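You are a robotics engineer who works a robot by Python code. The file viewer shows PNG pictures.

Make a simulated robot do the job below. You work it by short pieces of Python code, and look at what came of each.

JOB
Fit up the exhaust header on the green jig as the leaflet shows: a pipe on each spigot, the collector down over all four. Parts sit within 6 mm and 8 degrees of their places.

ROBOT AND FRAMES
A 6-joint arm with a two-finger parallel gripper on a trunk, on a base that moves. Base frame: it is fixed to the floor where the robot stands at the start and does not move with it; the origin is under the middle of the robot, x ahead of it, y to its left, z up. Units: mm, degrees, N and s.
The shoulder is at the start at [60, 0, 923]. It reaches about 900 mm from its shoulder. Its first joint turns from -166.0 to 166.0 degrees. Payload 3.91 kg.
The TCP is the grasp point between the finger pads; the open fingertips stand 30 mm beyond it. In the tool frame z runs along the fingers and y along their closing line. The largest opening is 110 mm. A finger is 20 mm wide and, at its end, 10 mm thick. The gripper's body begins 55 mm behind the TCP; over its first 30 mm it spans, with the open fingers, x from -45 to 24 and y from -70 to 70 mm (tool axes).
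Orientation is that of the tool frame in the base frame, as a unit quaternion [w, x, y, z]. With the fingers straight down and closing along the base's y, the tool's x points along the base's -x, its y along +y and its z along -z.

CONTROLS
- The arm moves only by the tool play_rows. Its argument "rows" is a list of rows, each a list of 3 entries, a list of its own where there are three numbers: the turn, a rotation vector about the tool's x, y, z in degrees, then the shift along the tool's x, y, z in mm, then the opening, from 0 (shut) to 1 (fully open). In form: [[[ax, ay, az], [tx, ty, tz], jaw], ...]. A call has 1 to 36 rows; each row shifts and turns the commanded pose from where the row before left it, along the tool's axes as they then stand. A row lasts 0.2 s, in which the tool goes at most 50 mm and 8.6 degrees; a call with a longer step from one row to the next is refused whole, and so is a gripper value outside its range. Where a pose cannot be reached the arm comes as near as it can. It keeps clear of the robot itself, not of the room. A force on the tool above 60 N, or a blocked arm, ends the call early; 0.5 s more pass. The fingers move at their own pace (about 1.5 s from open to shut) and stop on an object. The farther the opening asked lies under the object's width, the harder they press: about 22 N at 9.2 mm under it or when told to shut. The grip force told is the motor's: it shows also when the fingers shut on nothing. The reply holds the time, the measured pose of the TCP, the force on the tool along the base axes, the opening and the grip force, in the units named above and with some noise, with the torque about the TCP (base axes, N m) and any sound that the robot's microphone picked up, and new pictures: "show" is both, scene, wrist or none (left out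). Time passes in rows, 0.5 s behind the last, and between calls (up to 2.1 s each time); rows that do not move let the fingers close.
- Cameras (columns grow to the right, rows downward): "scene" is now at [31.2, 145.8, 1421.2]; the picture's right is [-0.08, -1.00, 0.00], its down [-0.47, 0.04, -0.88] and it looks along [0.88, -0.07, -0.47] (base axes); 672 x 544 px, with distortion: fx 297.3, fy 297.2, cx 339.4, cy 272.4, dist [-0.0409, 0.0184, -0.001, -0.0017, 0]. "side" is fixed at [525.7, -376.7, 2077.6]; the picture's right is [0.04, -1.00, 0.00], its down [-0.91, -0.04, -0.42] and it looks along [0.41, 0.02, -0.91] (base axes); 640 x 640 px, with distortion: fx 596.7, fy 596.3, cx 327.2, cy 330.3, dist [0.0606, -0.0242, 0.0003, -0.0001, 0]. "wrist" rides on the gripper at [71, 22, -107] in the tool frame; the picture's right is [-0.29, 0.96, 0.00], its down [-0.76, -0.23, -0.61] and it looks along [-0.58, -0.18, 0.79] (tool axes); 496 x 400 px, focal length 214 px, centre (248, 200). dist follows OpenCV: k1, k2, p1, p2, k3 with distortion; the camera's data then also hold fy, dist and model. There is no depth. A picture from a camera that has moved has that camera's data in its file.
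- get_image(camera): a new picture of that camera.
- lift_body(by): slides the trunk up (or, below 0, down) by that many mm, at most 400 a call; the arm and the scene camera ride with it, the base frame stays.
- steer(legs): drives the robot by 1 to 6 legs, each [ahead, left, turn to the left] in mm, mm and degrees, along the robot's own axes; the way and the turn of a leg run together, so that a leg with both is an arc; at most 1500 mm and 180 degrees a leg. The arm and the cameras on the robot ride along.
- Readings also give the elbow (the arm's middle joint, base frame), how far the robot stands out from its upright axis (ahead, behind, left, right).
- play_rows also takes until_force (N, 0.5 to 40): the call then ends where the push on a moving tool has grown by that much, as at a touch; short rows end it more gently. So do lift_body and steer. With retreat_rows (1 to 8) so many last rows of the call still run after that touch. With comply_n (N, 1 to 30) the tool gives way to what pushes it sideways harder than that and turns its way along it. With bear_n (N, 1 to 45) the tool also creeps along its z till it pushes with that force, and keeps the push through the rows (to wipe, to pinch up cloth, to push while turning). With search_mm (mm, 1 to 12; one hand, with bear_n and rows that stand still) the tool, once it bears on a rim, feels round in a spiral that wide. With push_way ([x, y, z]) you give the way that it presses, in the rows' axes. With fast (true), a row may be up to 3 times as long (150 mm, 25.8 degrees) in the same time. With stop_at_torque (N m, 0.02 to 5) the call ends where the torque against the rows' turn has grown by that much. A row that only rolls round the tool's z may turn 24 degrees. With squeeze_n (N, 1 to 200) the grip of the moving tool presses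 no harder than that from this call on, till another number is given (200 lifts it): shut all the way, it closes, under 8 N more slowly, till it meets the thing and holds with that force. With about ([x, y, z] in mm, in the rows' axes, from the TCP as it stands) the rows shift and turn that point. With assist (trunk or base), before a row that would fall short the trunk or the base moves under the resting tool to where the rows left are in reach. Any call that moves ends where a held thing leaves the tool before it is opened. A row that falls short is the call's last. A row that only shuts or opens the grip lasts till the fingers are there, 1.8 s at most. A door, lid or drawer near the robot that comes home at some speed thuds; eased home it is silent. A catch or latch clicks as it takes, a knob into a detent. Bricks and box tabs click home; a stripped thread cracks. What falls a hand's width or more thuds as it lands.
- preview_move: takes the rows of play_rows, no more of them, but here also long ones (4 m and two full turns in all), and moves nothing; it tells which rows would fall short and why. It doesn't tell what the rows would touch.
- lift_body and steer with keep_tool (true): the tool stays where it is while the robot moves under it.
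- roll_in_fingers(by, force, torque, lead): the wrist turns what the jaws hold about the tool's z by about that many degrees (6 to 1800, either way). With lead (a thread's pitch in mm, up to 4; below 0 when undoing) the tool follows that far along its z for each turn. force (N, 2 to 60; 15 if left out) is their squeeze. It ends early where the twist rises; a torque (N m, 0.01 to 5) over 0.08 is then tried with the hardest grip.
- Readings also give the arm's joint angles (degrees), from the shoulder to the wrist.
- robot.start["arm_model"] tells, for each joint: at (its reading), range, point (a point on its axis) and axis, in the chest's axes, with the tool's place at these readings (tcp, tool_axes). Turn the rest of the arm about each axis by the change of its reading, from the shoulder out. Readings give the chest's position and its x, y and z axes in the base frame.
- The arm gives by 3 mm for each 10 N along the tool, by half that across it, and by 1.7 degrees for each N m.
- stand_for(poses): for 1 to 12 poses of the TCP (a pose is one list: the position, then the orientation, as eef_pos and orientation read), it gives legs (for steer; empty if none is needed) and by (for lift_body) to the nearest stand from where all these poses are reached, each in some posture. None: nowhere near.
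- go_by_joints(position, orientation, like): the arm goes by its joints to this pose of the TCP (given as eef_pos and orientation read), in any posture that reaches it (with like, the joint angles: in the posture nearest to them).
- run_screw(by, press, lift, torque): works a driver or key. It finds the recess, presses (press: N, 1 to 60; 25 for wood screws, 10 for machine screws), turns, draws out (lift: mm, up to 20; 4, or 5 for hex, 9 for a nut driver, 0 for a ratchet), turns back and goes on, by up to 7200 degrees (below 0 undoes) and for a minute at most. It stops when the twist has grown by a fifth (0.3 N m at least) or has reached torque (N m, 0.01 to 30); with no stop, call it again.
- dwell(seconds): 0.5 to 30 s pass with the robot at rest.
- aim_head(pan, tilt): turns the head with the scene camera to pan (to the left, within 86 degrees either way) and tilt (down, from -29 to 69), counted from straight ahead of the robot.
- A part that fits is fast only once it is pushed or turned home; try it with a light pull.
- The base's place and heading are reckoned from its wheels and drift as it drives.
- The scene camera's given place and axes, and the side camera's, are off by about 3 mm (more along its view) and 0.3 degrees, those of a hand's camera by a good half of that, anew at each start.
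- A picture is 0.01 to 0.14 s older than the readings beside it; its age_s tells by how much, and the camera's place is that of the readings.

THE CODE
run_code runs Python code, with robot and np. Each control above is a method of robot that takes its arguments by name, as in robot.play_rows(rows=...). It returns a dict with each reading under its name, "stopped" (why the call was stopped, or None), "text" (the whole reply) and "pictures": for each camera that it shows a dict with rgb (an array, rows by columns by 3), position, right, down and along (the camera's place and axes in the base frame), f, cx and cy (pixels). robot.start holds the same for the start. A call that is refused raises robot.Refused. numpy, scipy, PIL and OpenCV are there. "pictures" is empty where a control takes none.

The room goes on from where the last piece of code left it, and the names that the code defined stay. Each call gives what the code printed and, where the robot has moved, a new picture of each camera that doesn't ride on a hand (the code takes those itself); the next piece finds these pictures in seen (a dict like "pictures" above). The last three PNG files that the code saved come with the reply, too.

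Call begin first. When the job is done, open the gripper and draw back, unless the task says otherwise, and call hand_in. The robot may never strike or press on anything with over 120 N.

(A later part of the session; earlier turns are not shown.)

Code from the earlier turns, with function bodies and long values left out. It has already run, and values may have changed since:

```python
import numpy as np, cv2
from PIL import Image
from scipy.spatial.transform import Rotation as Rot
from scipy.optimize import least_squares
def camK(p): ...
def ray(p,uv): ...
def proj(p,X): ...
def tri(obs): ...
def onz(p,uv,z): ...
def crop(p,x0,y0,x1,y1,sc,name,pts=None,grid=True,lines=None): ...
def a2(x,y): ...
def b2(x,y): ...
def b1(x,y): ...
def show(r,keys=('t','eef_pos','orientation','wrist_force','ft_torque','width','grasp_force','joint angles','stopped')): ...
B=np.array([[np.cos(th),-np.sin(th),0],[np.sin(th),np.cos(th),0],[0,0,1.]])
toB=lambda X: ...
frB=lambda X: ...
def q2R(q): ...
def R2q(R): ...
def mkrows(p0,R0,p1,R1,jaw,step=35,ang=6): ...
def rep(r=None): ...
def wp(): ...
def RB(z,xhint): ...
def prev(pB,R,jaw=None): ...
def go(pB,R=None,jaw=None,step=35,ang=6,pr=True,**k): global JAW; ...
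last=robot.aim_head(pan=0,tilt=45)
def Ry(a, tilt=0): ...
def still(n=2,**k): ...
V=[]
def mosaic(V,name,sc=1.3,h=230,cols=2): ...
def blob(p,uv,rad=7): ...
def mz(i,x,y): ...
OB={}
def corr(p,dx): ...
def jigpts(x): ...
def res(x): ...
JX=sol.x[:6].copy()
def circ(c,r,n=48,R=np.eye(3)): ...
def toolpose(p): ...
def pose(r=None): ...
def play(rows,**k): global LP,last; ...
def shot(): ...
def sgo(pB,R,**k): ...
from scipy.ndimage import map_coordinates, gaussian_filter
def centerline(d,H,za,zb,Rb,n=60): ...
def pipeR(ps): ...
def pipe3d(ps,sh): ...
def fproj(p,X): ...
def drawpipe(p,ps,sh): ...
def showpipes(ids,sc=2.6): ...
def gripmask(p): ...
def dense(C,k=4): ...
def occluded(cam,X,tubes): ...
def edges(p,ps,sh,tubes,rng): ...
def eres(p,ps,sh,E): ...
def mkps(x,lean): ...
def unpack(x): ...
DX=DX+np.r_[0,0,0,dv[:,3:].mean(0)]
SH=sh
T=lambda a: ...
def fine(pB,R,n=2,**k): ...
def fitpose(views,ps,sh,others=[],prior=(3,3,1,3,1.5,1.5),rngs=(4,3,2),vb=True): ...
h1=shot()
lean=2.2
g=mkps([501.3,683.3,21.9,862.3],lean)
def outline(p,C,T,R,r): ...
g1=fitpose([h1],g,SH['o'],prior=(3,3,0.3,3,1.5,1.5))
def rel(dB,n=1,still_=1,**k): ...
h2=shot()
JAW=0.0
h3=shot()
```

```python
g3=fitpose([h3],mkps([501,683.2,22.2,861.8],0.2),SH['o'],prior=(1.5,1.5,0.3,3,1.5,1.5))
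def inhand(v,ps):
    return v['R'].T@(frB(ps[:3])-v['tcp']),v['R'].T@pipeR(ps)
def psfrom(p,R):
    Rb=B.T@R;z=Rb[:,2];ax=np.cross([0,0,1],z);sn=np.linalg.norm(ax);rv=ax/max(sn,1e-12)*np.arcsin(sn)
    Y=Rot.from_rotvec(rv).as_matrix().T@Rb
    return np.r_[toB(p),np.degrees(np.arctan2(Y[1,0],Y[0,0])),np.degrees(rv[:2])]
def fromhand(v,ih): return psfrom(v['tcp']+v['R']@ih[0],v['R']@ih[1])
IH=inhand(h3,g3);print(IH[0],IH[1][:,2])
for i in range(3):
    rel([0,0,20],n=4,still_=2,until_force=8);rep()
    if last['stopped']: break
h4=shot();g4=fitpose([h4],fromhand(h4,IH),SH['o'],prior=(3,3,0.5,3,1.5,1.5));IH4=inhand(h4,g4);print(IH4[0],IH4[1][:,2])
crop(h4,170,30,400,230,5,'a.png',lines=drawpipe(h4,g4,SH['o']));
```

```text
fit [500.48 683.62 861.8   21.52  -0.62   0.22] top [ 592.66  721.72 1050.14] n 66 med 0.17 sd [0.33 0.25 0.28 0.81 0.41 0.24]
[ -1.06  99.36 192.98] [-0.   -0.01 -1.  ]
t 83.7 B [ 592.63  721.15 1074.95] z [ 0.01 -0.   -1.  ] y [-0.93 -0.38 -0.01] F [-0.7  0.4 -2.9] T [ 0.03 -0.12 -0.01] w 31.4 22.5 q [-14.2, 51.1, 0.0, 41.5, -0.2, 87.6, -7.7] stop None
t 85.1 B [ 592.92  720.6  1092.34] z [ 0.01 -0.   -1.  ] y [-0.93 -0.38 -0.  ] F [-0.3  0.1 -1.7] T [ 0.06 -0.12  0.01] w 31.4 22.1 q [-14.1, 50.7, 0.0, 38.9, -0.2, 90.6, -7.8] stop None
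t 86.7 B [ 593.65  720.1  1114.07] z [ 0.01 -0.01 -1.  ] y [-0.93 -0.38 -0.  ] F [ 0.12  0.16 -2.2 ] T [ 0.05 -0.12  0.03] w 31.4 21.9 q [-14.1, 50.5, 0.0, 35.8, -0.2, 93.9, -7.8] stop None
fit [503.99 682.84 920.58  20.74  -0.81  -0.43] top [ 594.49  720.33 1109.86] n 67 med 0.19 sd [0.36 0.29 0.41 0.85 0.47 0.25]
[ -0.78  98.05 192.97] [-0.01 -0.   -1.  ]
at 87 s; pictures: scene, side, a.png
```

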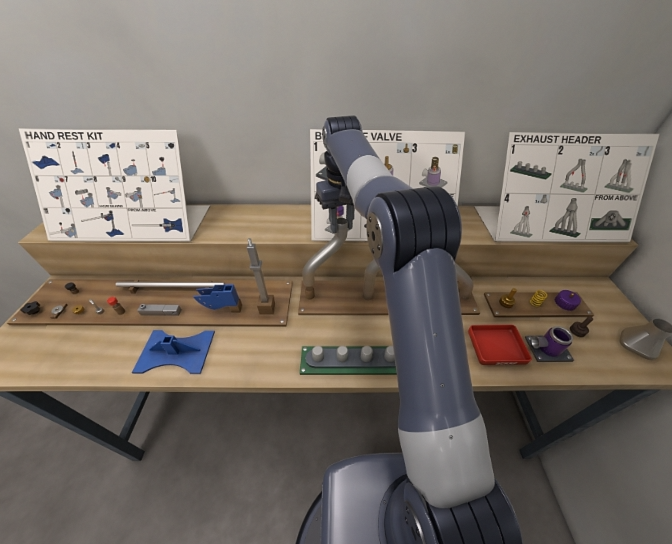

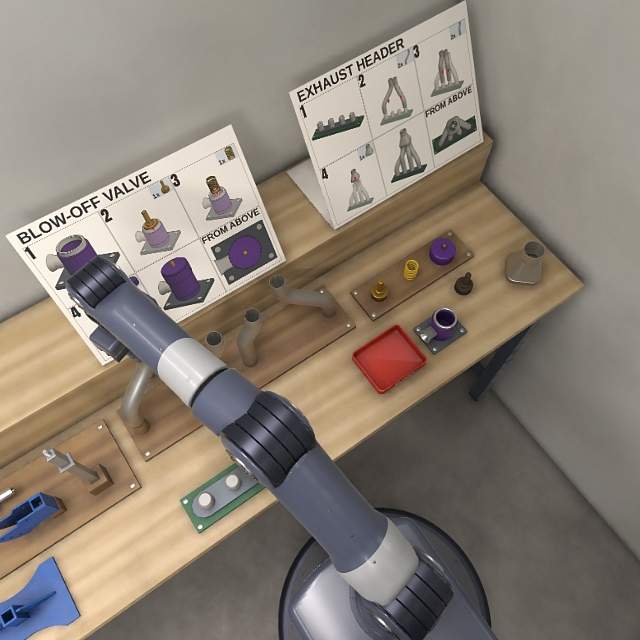

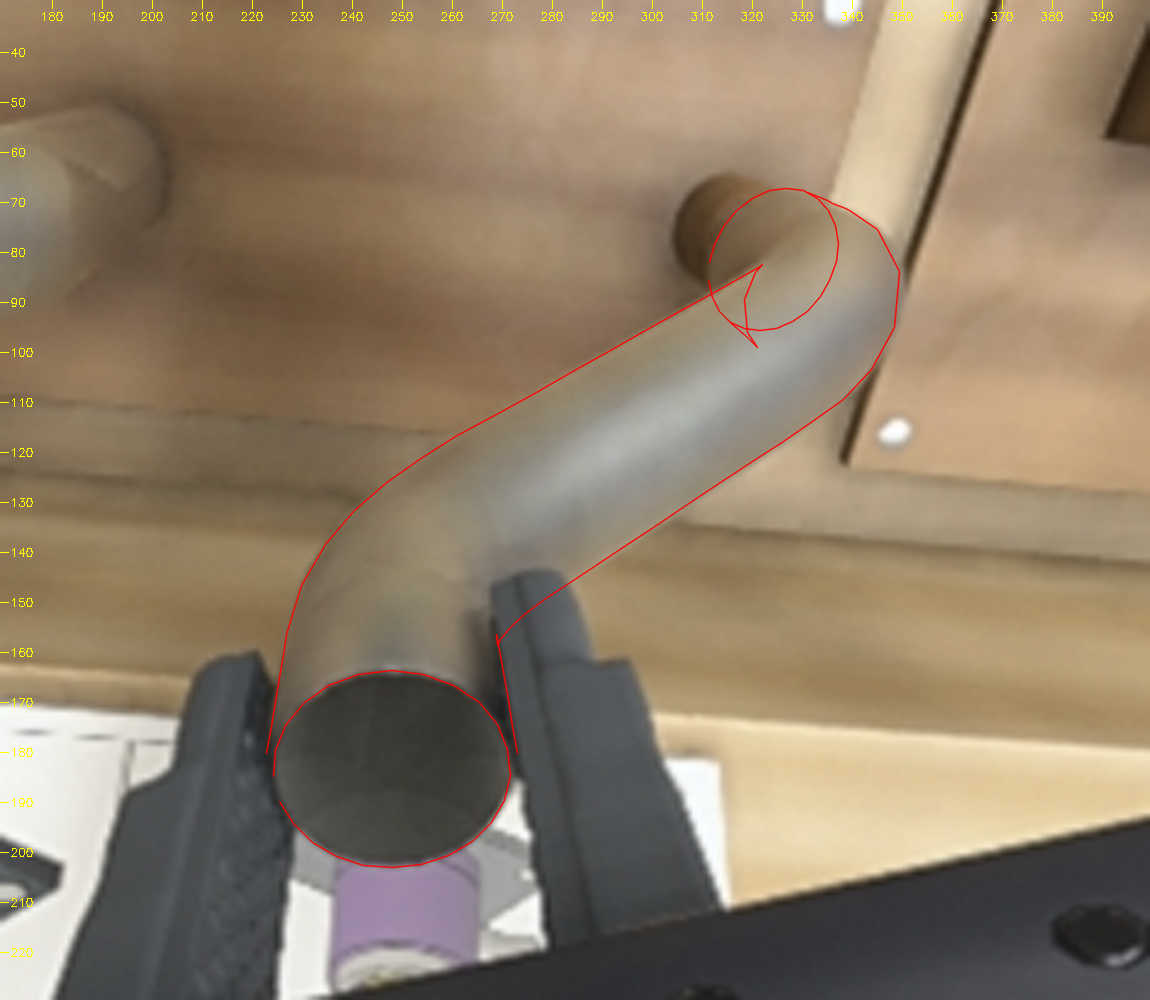

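```python
def toolfor(ps,ih):
    R=pipeR(ps)@ih[1].T;return toB(frB(ps[:3])-R@ih[0]),R
# edge fit of the jig from spigot tops
def spig_edges(p,x,which,rng,tubes=[]):
    if 'g' not in p: p['g']=np.stack([gaussian_filter(p['rgb'][...,c].astype(float),0.6) for c in range(3)],-1);p['m']=gripmask(p)
    _,f=jigpts(x);out=[]
    return out
def jigfit(obs,x0,prior=(3,3,1,1)):
    def r_(x):
        J,_=jigpts(np.r_[x,x0[4:]]);return np.r_[np.concatenate([(proj(v,J[k])[0]-uv)/0.4 for v,k,uv in obs]),(x-x0[:4])/np.array(prior)]
    so=least_squares(r_,x0[:4],loss='soft_l1');print('jig',so.x,(so.fun[:-4]*0.4).round(1));return np.r_[so.x,x0[4:]]
JX=jigfit([(corr(V[i],DX),k,uv) for (i,k),uv in OB.items() if i!=1],JX,(10,10,10,3))
_,jf=jigpts(JX)
def jigl(v,x=None):
    J,f=jigpts(JX if x is None else x)
    return [fproj(v,circ(f(a,0,44),11)) for a in(-90,-30,30,90)]+[fproj(v,circ(X,4.5,16)) for X in J.values()]
IH=IH4
rel([0,0,25],n=2)
S1=toB(jf(-90,0,44));print(S1)
pB,R=toolfor(np.r_[S1[:2],945,44,0,0],IH);sgo(pB,R,step=25,ang=4)
pB,R=toolfor(np.r_[S1[:2],915,44,0,0],IH);sgo(pB,R,step=10);fine(pB,R,1)
h5=shot();g5=fitpose([h5],fromhand(h5,IH),SH['o'],prior=(2,2,0.3,2,1,1));print(inhand(h5,g5)[0])
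crop(h5,130,0,400,210,4.6,'a.png',lines=drawpipe(h5,g5,SH['o'])+jigl(h5));
crop(h5,130,0,400,210,4.6,'b.png');
```

```text
jig [629.41 475.79 858.48   0.77] [-0.6 -0.6 -0.4 -0.2 -0.3  0.1 -0.4  0.  -1.4 -0.4 -1.2  0.7  0.1 -0.4 -0.1 -0.3  0.5  0.2  0.5 -0.1  0.2 -0.4  0.2 -0.1  0.1  0.6  0.2  0.4]
[539.42 474.58 902.48]
t 90.2 B [ 612.49  540.9  1138.24] z [-0.01  0.01 -1.  ] y [-0.7  -0.71 -0.  ] F [ 0.4  0.7 -2. ] T [ 0.02 -0.07 -0.02] w 31.4 21.7 q [-17.4, 19.0, 0.0, 79.9, 0.3, 80.1, -28.0] stop None
t 91.6 B [ 607.62  542.7  1109.12] z [-0.01  0.01 -1.  ] y [-0.7  -0.71 -0.  ] F [-0.76  0.32 -2.9 ] T [ 0.08 -0.12 -0.03] w 31.4 21.9 q [-17.8, 20.8, 0.0, 82.9, 0.3, 75.7, -27.6] stop None
t 92.2 B [ 611.33  542.84 1108.3 ] z [-0.  0. -1.] y [-0.71 -0.71 -0.  ] F [-0.2 -0.1 -2.3] T [ 0.07 -0.09 -0.03] w 31.4 21.7 q [-17.7, 20.9, 0.0, 83.1, 0.1, 75.7, -27.3] stop None
fit [540.97 474.95 915.18  44.45   0.15   0.2 ] top [ 611.79  543.29 1104.22] n 67 med 0.22 sd [0.35 0.24 0.32 0.62 0.28 0.3 ]
[ -1.02  97.79 193.09]
at 93 s; pictures: scene, side, a.png, b.png
```

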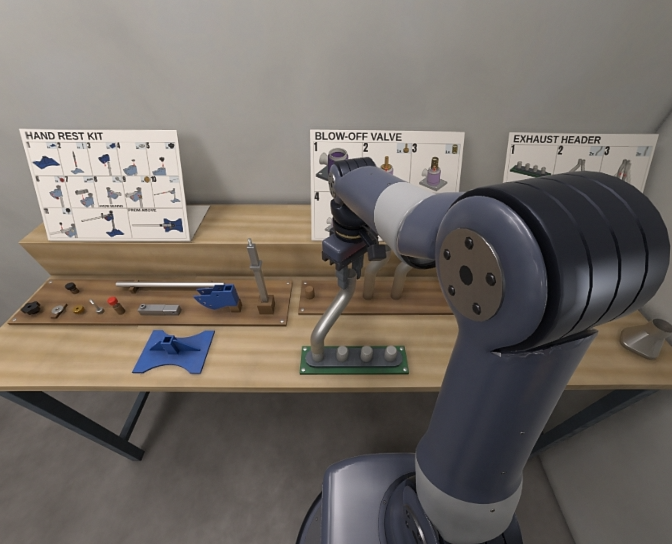

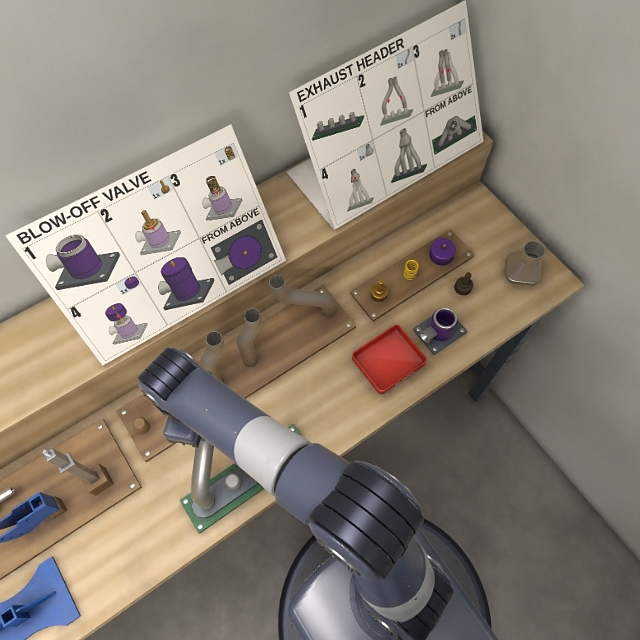

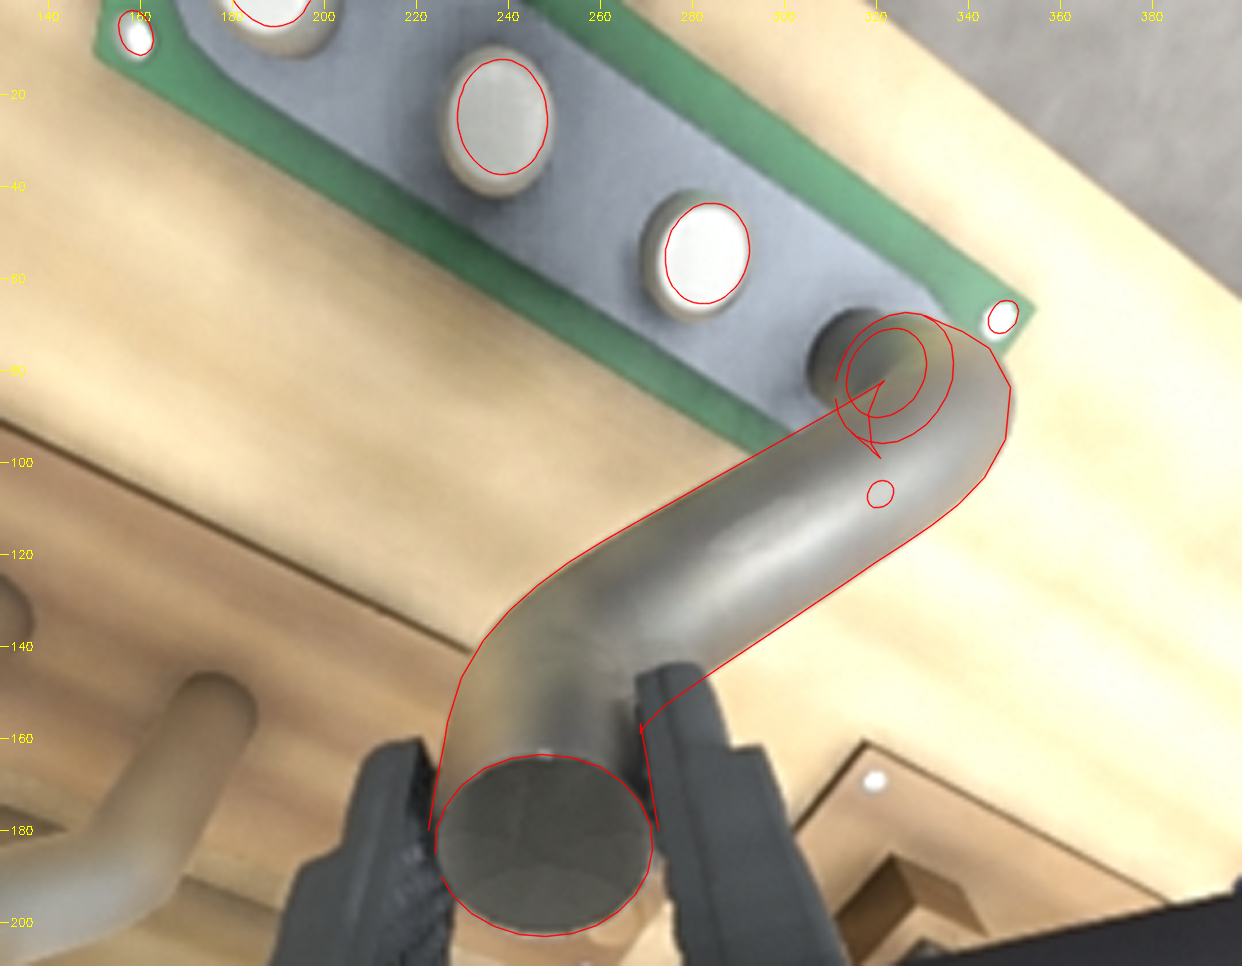

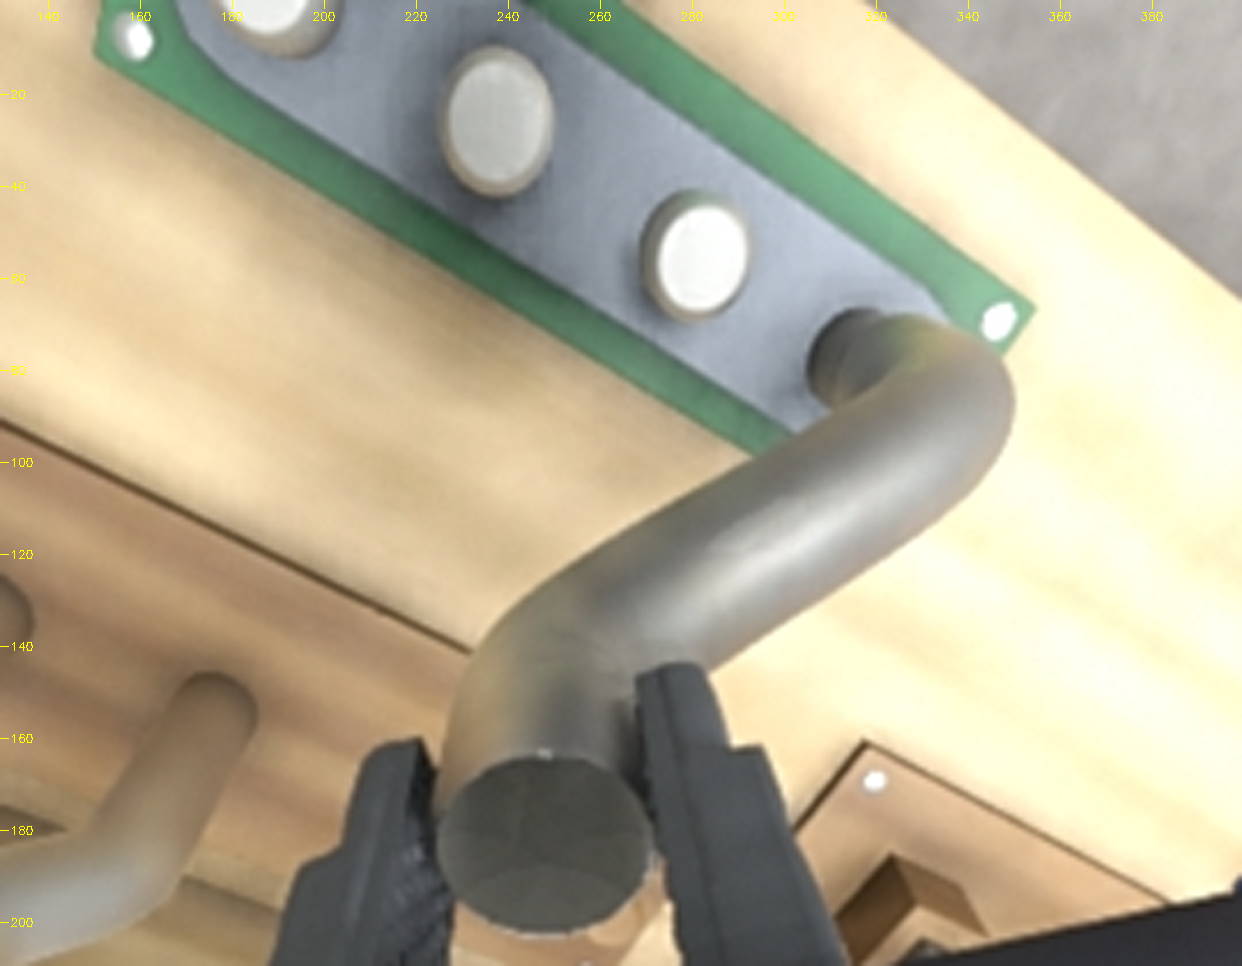

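```python
def circ_edges(p,X,rng,mask=None,thr=6):
    if 'g' not in p: p['g']=np.stack([gaussian_filter(p['rgb'][...,c].astype(float),0.6) for c in range(3)],-1);p['m']=gripmask(p)
    uv=fproj(p,X);tg=np.roll(uv,-1,0)-np.roll(uv,1,0);tg/=np.linalg.norm(tg,axis=1)[:,None];nn=np.c_[-tg[:,1],tg[:,0]];out=[]
    Hh,Ww=p['m'].shape;G=p['g'].mean(2)
    for i,(u,v) in enumerate(uv):
        if not(3<u<Ww-4 and 3<v<Hh-4) or p['m'][int(v),int(u)] or (mask is not None and mask[i]): continue
        s_=np.arange(-rng,rng+.01,0.2);pts=uv[i]+s_[:,None]*nn[i]
        pr=map_coordinates(G,[pts[:,1],pts[:,0]],order=1,mode='nearest');g=abs(np.gradient(gaussian_filter(pr,1.5)))*5
        k=np.argmax(g)
        if 0<k<len(s_)-1 and g[k]>thr: out.append((i,pts[k],nn[i]))
    return out
def localjig(v,which,x0=None,tubes=[],fixyaw=False):
    x0=JX if x0 is None else x0
    x=x0.copy()
    for rng in (2.2,1.5):
        _,f=jigpts(x);E={}
        for a in which:
            X=circ(f(a,0,44),11.2,24)[:-1];E[a]=circ_edges(v,X,rng,occluded(v['position'],X,[(C,r+4) for C,r in tubes]))
        def r_(d):
            y=x0.copy();y[[0,1,3]]+=d;_,f=jigpts(y);o=[]
            for a in which:
                uv=fproj(v,circ(f(a,0,44),11.2,24)[:-1]);o+=[(uv[i]-q)@n for i,q,n in E[a]]
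            return np.r_[o,d[:2]/5,d[2]/(0.01 if fixyaw else 0.2)]
        so=least_squares(r_,np.zeros(3),loss='soft_l1',f_scale=0.4);x=x0.copy();x[[0,1,3]]+=so.x
    print('local jig',x[:4],len(so.fun),np.median(abs(so.fun)).round(2));return x
xj=localjig(h5,[-30,30,90]);S=toB(jigpts(xj)[1](-90,0,44));print(S,g5[:3])
d=S-g5[:3];d[2]=-6
rel(d,n=2);h6=shot();g6=fromhand(h6,inhand(h5,g5));xj=localjig(h6,[-30,30,90]);S=toB(jigpts(xj)[1](-90,0,44));print(S,g6)
def down(dz,step=2.5,F=5,ih=None,**k):
    rel([0,0,-dz],n=int(np.ceil(abs(dz)/step)),still_=2,until_force=F,**k);rep()
    if ih is not None:
        p0,R0=pose();print('   foot',fromhand({'tcp':p0,'R':R0},ih))
IH=inhand(h5,g5)
down(14,ih=IH,F=4)
```

```text
local jig [630.08 477.26 858.48   0.76] 57 0.33
[540.09 476.07 902.48] [540.97 474.95 915.18]
local jig [629.96 475.66 858.48   0.73] 53 0.36
[539.96 474.51 902.48] [539.97 475.11 909.09  44.46   0.11   0.04]
t 95.7 B [ 609.98  543.33 1089.4 ] z [-0.  0. -1.] y [-0.7  -0.71 -0.  ] F [-0.  -0.5 -2.2] T [ 0.02 -0.13  0.03] w 31.4 22.2 q [-17.8, 22.5, 0.0, 84.5, 0.1, 72.9, -27.3] stop None
   foot [540.47 474.78 896.22  44.61  -0.01   0.05]
at 96 s; pictures: scene, side
```

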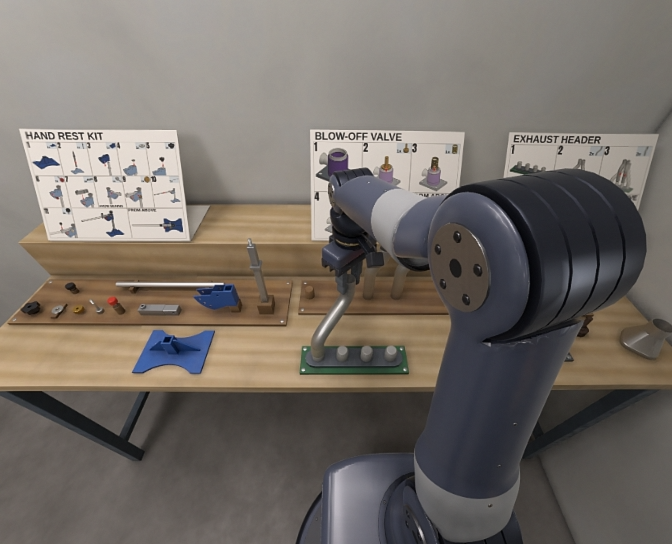

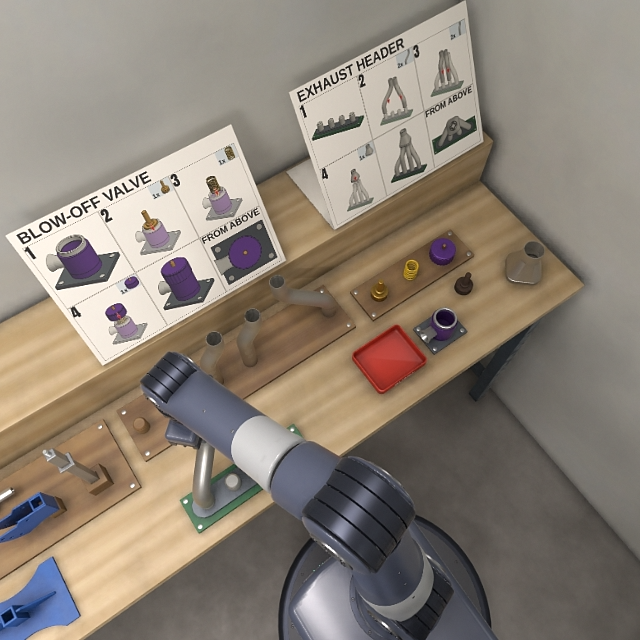

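```python
down(16,ih=IH,F=4)
if not last['stopped']: down(18,step=2,ih=IH,F=4)
h7=shot();g7=fitpose([h7],fromhand(h7,IH),SH['o'],prior=(2,2,0.5,2,1,1));print(inhand(h7,g7)[0]);rep()
crop(h7,130,0,400,210,4.6,'a.png');
```

```text
t 97.7 B [ 610.47  542.28 1071.83] z [-0.    0.01 -1.  ] y [-0.7  -0.71 -0.  ] F [ 0.36  0.48 -2.  ] T [ 0.1  -0.05  0.01] w 31.4 22.1 q [-17.8, 23.2, 0.0, 86.5, 0.1, 70.0, -27.3] stop None
   foot [540.32 474.66 878.56  44.46   0.21   0.19]
t 99.5 B [ 609.92  542.21 1065.25] z [-0.01  0.   -1.  ] y [-0.71 -0.71  0.  ] F [-0.03  1.28 -0.7 ] T [ 0.05  0.03 -0.02] w 31.4 22.3 q [-17.6, 23.7, 0.0, 87.2, 0.3, 68.8, -27.4] stop stopped in row 6: the force on the tool changed by as much as was asked; the commanded pose now lies on the row's line, as far along as the tool got
   foot [539.13 474.2  872.35  44.35   0.06   0.34]
fit [538.99 474.12 872.6   44.25   0.04  -0.05] top [ 609.24  542.57 1061.81] n 68 med 0.19 sd [0.3  0.22 0.42 0.61 0.28 0.28]
[ -0.52  97.73 193.03]
t 100.0 B [ 608.75  542.26 1065.73] z [-0.  0. -1.] y [-0.71 -0.71 -0.  ] F [ 0.76  0.68 -1.5 ] T [ 0.07 -0.04 -0.02] w 31.4 22.3 q [-17.8, 23.7, 0.0, 87.1, 0.1, 68.9, -27.2] stop None
at 100 s; pictures: scene, side, a.png
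```

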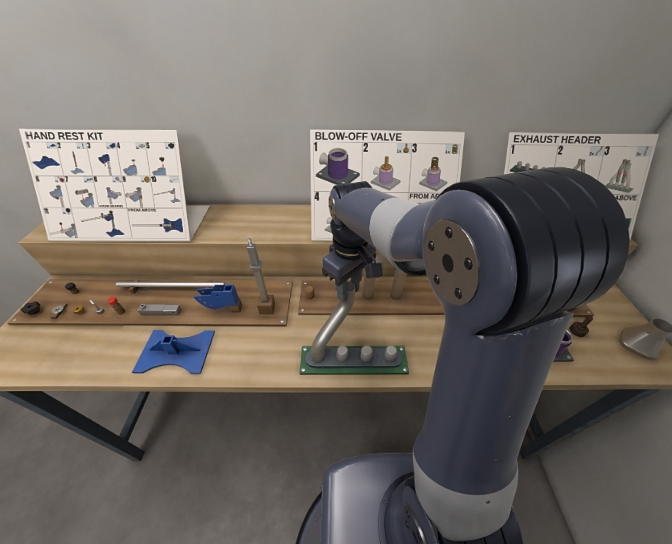

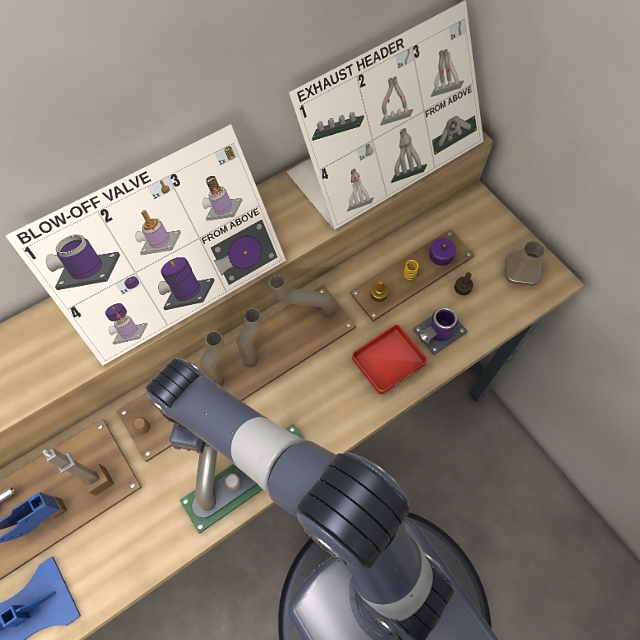

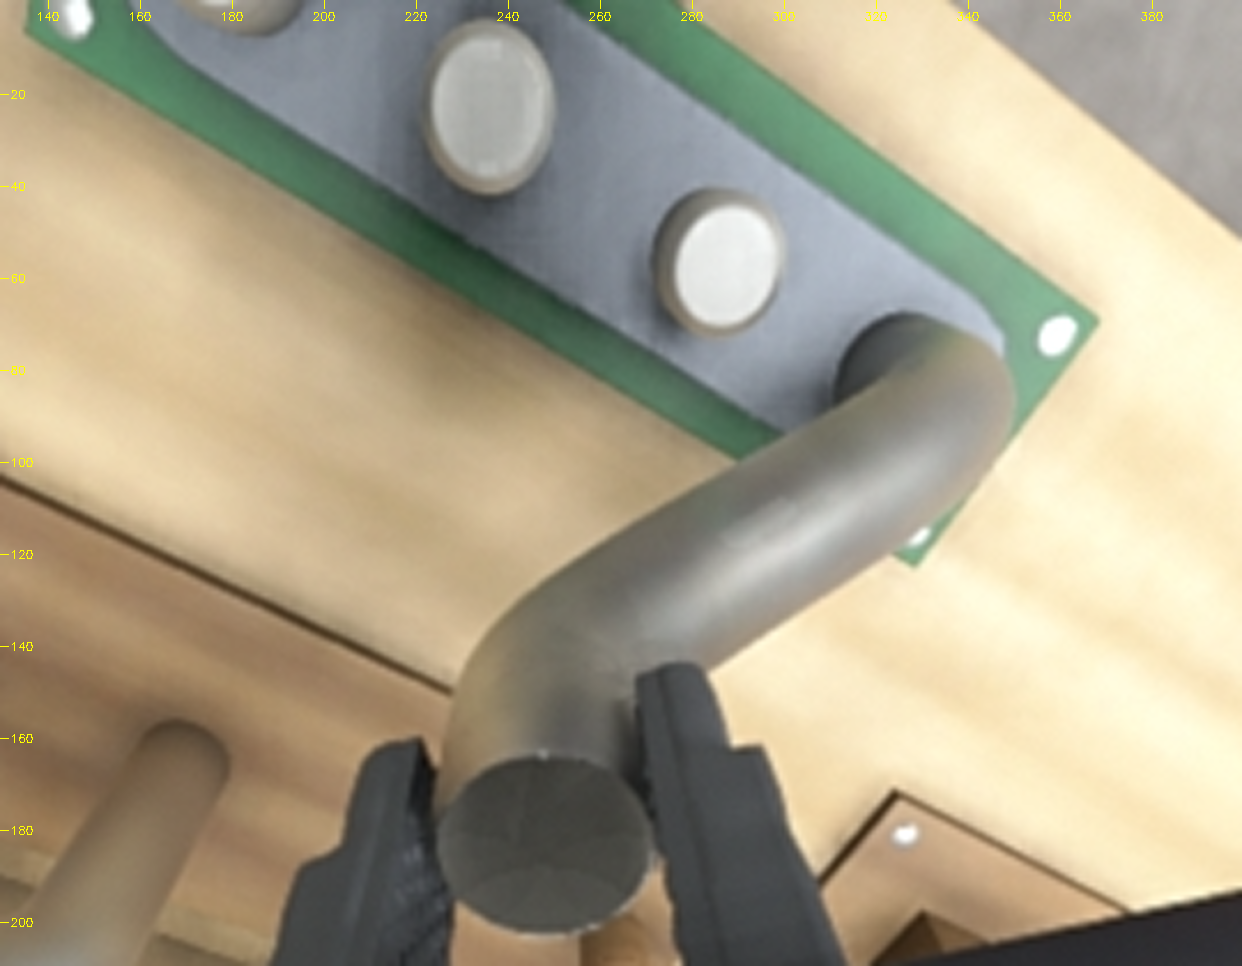

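```python
Vc=[]
for v in V:
    q=corr(v,DX);q['tcp'],q['R']=toolpose(v);Vc.append(q)
out=[]
for i,box in [(1,(160,90,300,190)),(2,(240,110,350,200)),(3,(180,100,290,200))]:
    q=Vc[i];L=[]
    for a in (-90,-30,30,90):
        L+=[fproj(q,circ(jf(a,0,z),14.2)) for z in (8,14)]
    out.append(crop(q,*box,6,None,lines=L)[:540,:660])
    out.append(crop(q,*box,6,None)[:540,:660])
Image.fromarray(np.vstack([np.hstack(out[0:2]),np.hstack(out[2:4])])).save('a.png')
crop(seen['scene'],295,320,375,380,14,'b.png');
```

```text
at 100 s; pictures: a.png, b.png
```

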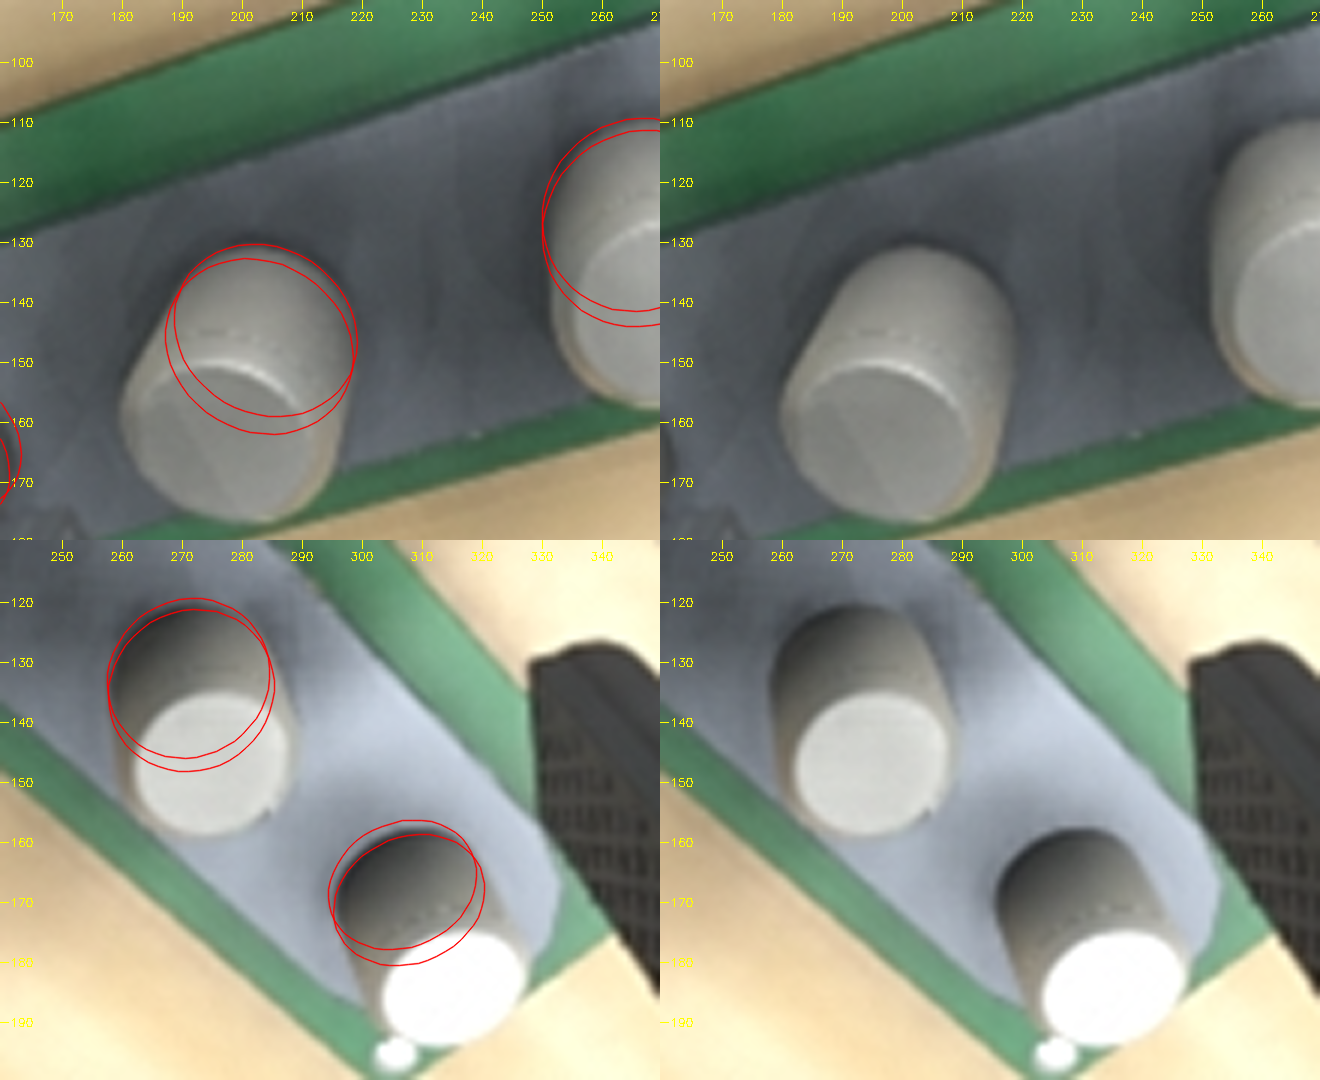

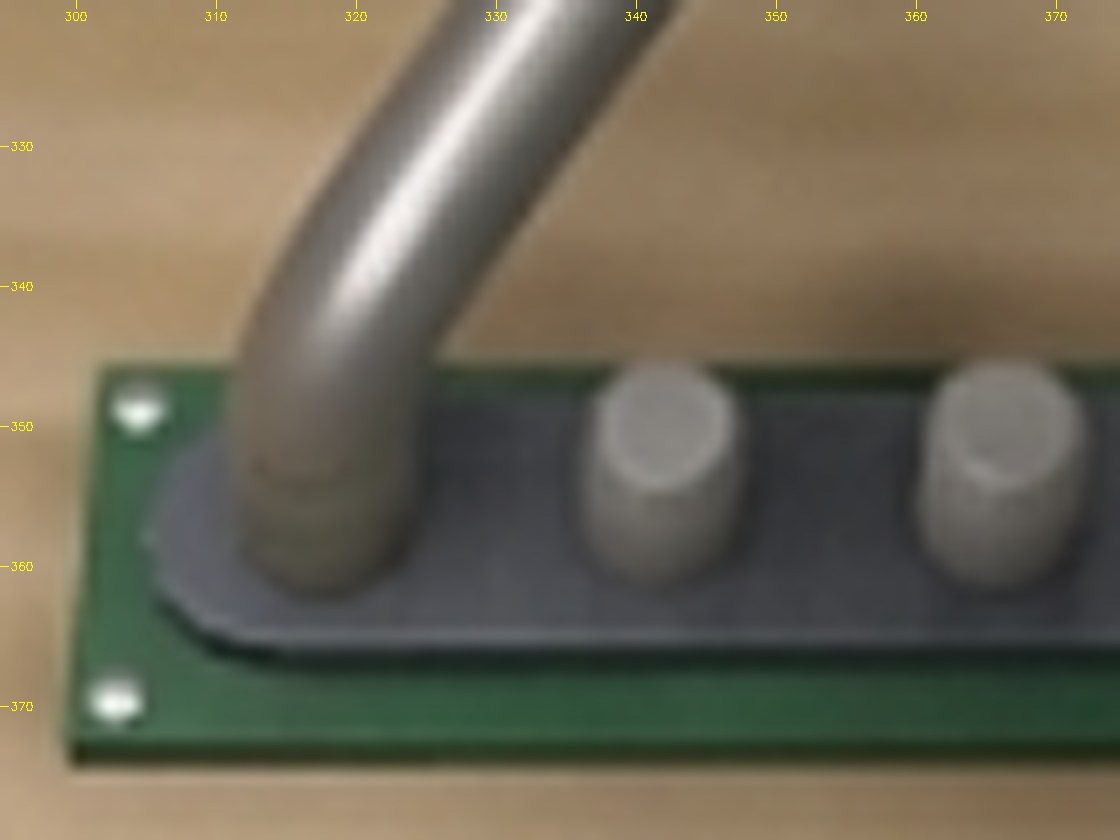

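```python
def jaw(w,n=2):
    global JAW
    JAW=w/110;still(1);still(n);rep()
jaw(40);jaw(62)
h8=shot();g8=fitpose([h8],g7,SH['o'],prior=(1,1,1,3,2,2))
rel([0,0,50],n=4)
h9=shot();g9=fitpose([h8,h9],g8,SH['o'],prior=(1,1,1,3,2,2))
def toJ(X):
    c,s_=np.cos(np.radians(JX[3])),np.sin(np.radians(JX[3]));d=toB(X)-JX[:3];return np.array([c*d[0]+s_*d[1],-s_*d[0]+c*d[1],d[2]+JX[2]])
print('top in jig frame',toJ(pipe3d(g9,SH['o'])[0][-1]))
crop(h9,130,0,400,210,4.6,'a.png',lines=drawpipe(h9,g9,SH['o'])+jigl(h9));
```

```text
t 101.1 B [ 608.94  541.84 1065.16] z [-0.  0. -1.] y [-0.71 -0.71 -0.  ] F [-0.44 -0.42  1.  ] T [ 0.01  0.   -0.03] w 40.6 0.0 q [-17.8, 23.7, 0.0, 87.2, 0.1, 68.8, -27.2] stop None
t 102.4 B [ 608.39  542.13 1065.3 ] z [-0.  0. -1.] y [-0.71 -0.71 -0.  ] F [ 0.57 -1.06  0.  ] T [-0.02 -0.03 -0.01] w 62.3 0.1 q [-17.8, 23.8, 0.0, 87.1, 0.1, 68.9, -27.1] stop None
fit [538.59 474.08 872.85  43.65  -0.82   0.42] top [ 611.11  544.63 1060.43] n 93 med 0.22 sd [0.3  0.22 0.48 0.57 0.27 0.23]
fit [538.84 473.81 873.01  43.94  -0.63   0.54] top [ 611.39  544.08 1060.68] n 183 med 0.26 sd [0.23 0.19 0.39 0.44 0.22 0.19]
top in jig frame [ -17.1    68.52 1060.68]
at 105 s; pictures: scene, side, a.png
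```

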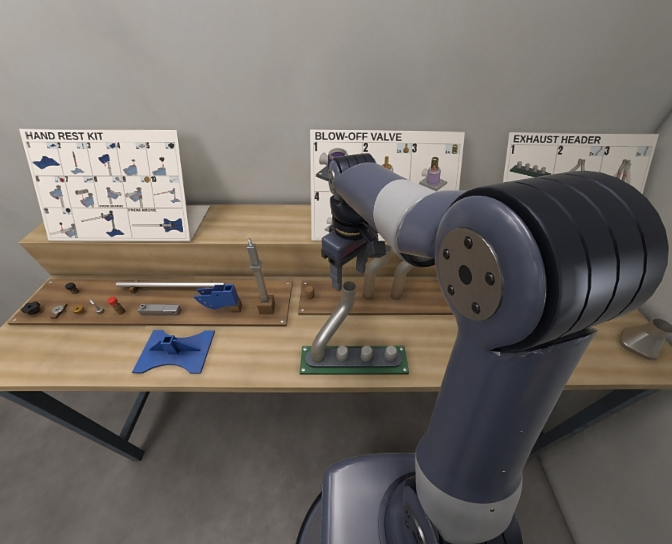

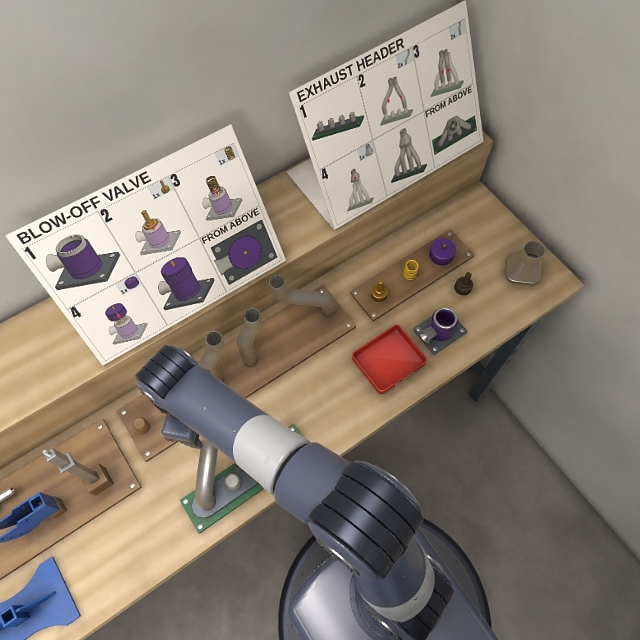

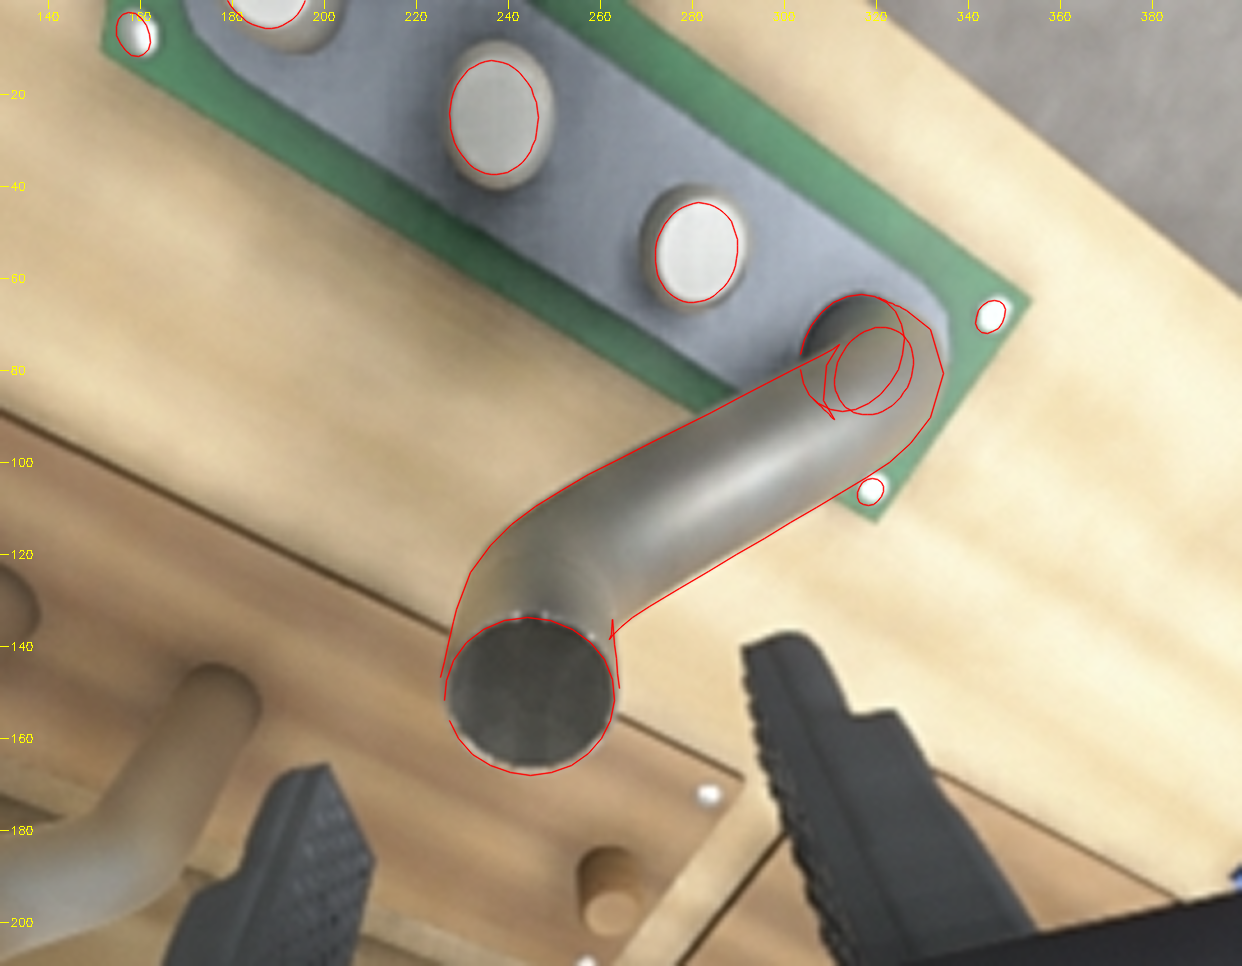

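```python
ON={1:g9}
sgo([700,600,1140],Ry(10))
sgo([878.9,723.7,1130],Ry(-35.7))
sgo([878.9,723.7,1100],Ry(-35.7),step=15)
k1=shot()
g=mkps([970.9,689,159.3,862.3],2.2)
g1=fitpose([k1],g,SH['o'],prior=(3,3,0.3,3,1.5,1.5))
crop(k1,100,20,370,210,4.5,'a.png',lines=drawpipe(k1,g1,SH['o']));
```

```text
t 106.9 B [ 700.37  601.89 1141.58] z [ 0.  0. -1.] y [-0.99 -0.17 -0.  ] F [-0.01 -1.    0.5 ] T [ 0.01 -0.01  0.02] w 62.3 0.1 q [-4.7, 26.0, 0.0, 70.2, 0.1, 83.7, -4.9] stop None
t 108.9 B [ 878.76  722.09 1128.95] z [-0. -0. -1.] y [-0.81  0.58  0.  ] F [-0.82  0.24 -0.6 ] T [-0.    0.03 -0.01] w 62.3 0.1 q [13.8, 50.3, 0.0, 33.4, 0.2, 96.3, 22.1] stop None
t 110.5 B [ 878.09  725.01 1101.08] z [ 0.01  0.01 -1.  ] y [-0.81  0.58 -0.  ] F [ 0.12 -0.34  0.4 ] T [-0.01 -0.02 -0.01] w 62.3 0.0 q [13.4, 50.4, 0.0, 38.0, -0.2, 91.1, 22.3] stop None
fit [970.27 688.5  862.27 160.69  -1.74  -2.04] top [ 870.85  726.68 1046.87] n 87 med 0.16 sd [0.71 0.6  0.29 1.08 0.6  0.29]
at 111 s; pictures: scene, side, a.png
```

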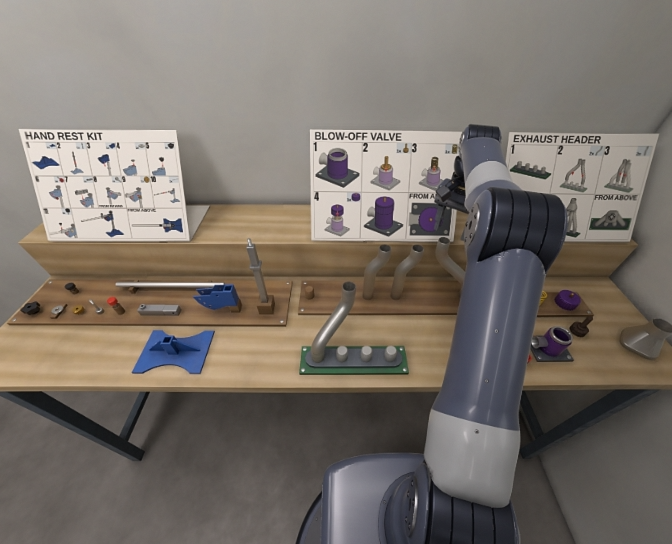

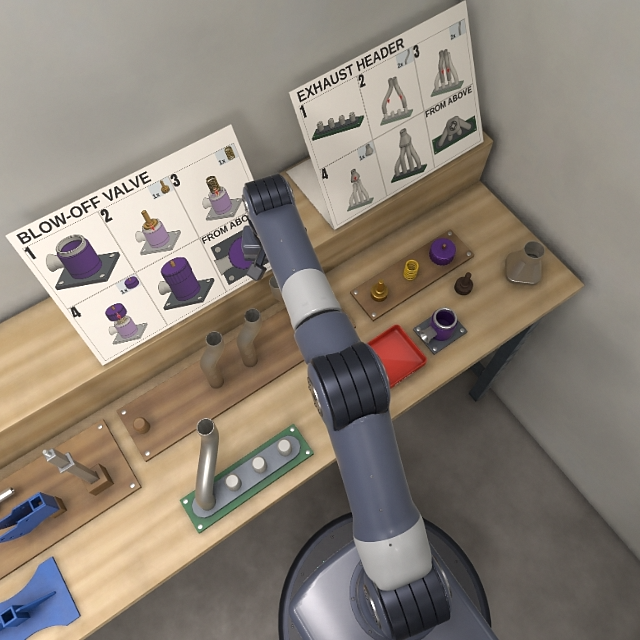

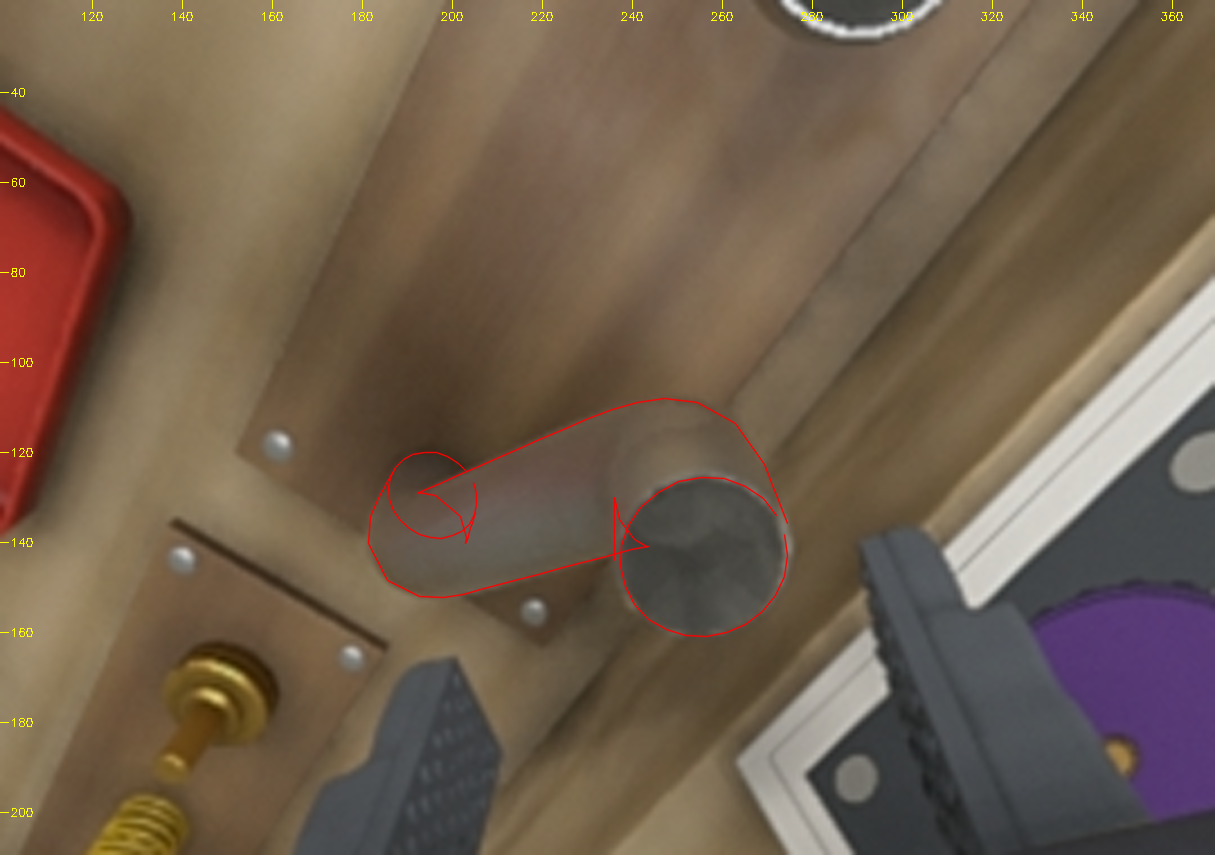

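```python
go([877.6,724.2,1054.5],Ry(-35.7),step=8,until_force=5)
assert not last['stopped']
JAW=0.0
still(1);still(3);rep()
k3=shot()
g3=fitpose([k3],mkps([970.5,688.7,159.5,861.8],0.2),SH['o'],prior=(1.5,1.5,0.3,3,1.5,1.5))
IH=inhand(k3,g3);print(IH[0],IH[1][:,2])
for i in range(3):
    rel([0,0,20],n=4,still_=2,until_force=8);rep()
    if last['stopped']: break
k4=shot();g4=fitpose([k4],fromhand(k4,IH),SH['o'],prior=(3,3,0.5,3,1.5,1.5));IH4=inhand(k4,g4);print(IH4[0],IH4[1][:,2])
crop(k4,130,60,340,230,6,'a.png',lines=drawpipe(k4,g4,SH['o']));
```

```text
t 113.4 B [ 876.99  724.93 1053.42] z [-0.01 -0.01 -1.  ] y [-0.81  0.59  0.  ] F [-0.46 -0.28 -0.8 ] T [-0.02  0.03  0.  ] w 62.3 0.1 q [13.5, 52.0, 0.0, 43.2, 0.4, 85.2, 22.5] stop None
t 114.8 B [ 877.36  725.08 1054.61] z [-0.01  0.   -1.  ] y [-0.81  0.58  0.  ] F [-0.8  0.6  1.3] T [-0.07 -0.09  0.03] w 31.5 21.8 q [13.5, 51.6, 0.0, 43.7, 0.4, 84.7, 22.4] stop None
fit [970.09 689.68 861.76 160.59  -0.15  -0.6 ] top [ 875.39  722.84 1049.79] n 59 med 0.06 sd [0.52 0.49 0.29 0.85 0.48 0.22]
[-26.1  -96.75 192.36] [ 0.01  0.01 -1.  ]
t 116.7 B [ 876.72  723.67 1075.79] z [-0.01  0.   -1.  ] y [-0.81  0.58  0.01] F [ 0.4  0.7 -2.4] T [-0.    0.06  0.05] w 31.4 22.3 q [13.6, 50.8, 0.0, 41.8, 0.5, 87.3, 22.3] stop None
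t 118.1 B [ 877.8   723.99 1096.8 ] z [-0.  0. -1.] y [-0.81  0.59  0.  ] F [-0.16 -0.38 -2.2 ] T [0.02 0.09 0.02] w 31.4 21.7 q [13.5, 50.5, 0.0, 38.7, 0.2, 90.7, 22.4] stop None
t 119.5 B [ 878.68  725.62 1114.92] z [-0. -0. -1.] y [-0.81  0.58  0.  ] F [ 0.48  0.14 -2.5 ] T [ 0.05  0.1  -0.02] w 31.4 22.1 q [13.5, 50.6, 0.0, 35.5, 0.2, 94.0, 22.5] stop None
fit [970.09 691.63 921.18 161.02   0.23   0.03] top [ 877.23  722.84 1110.45] n 60 med 0.13 sd [0.65 0.41 0.91 0.86 0.52 0.22]
[-25.97 -94.45 193.37] [ 0. -0. -1.]
at 120 s; pictures: scene, side, a.png
```

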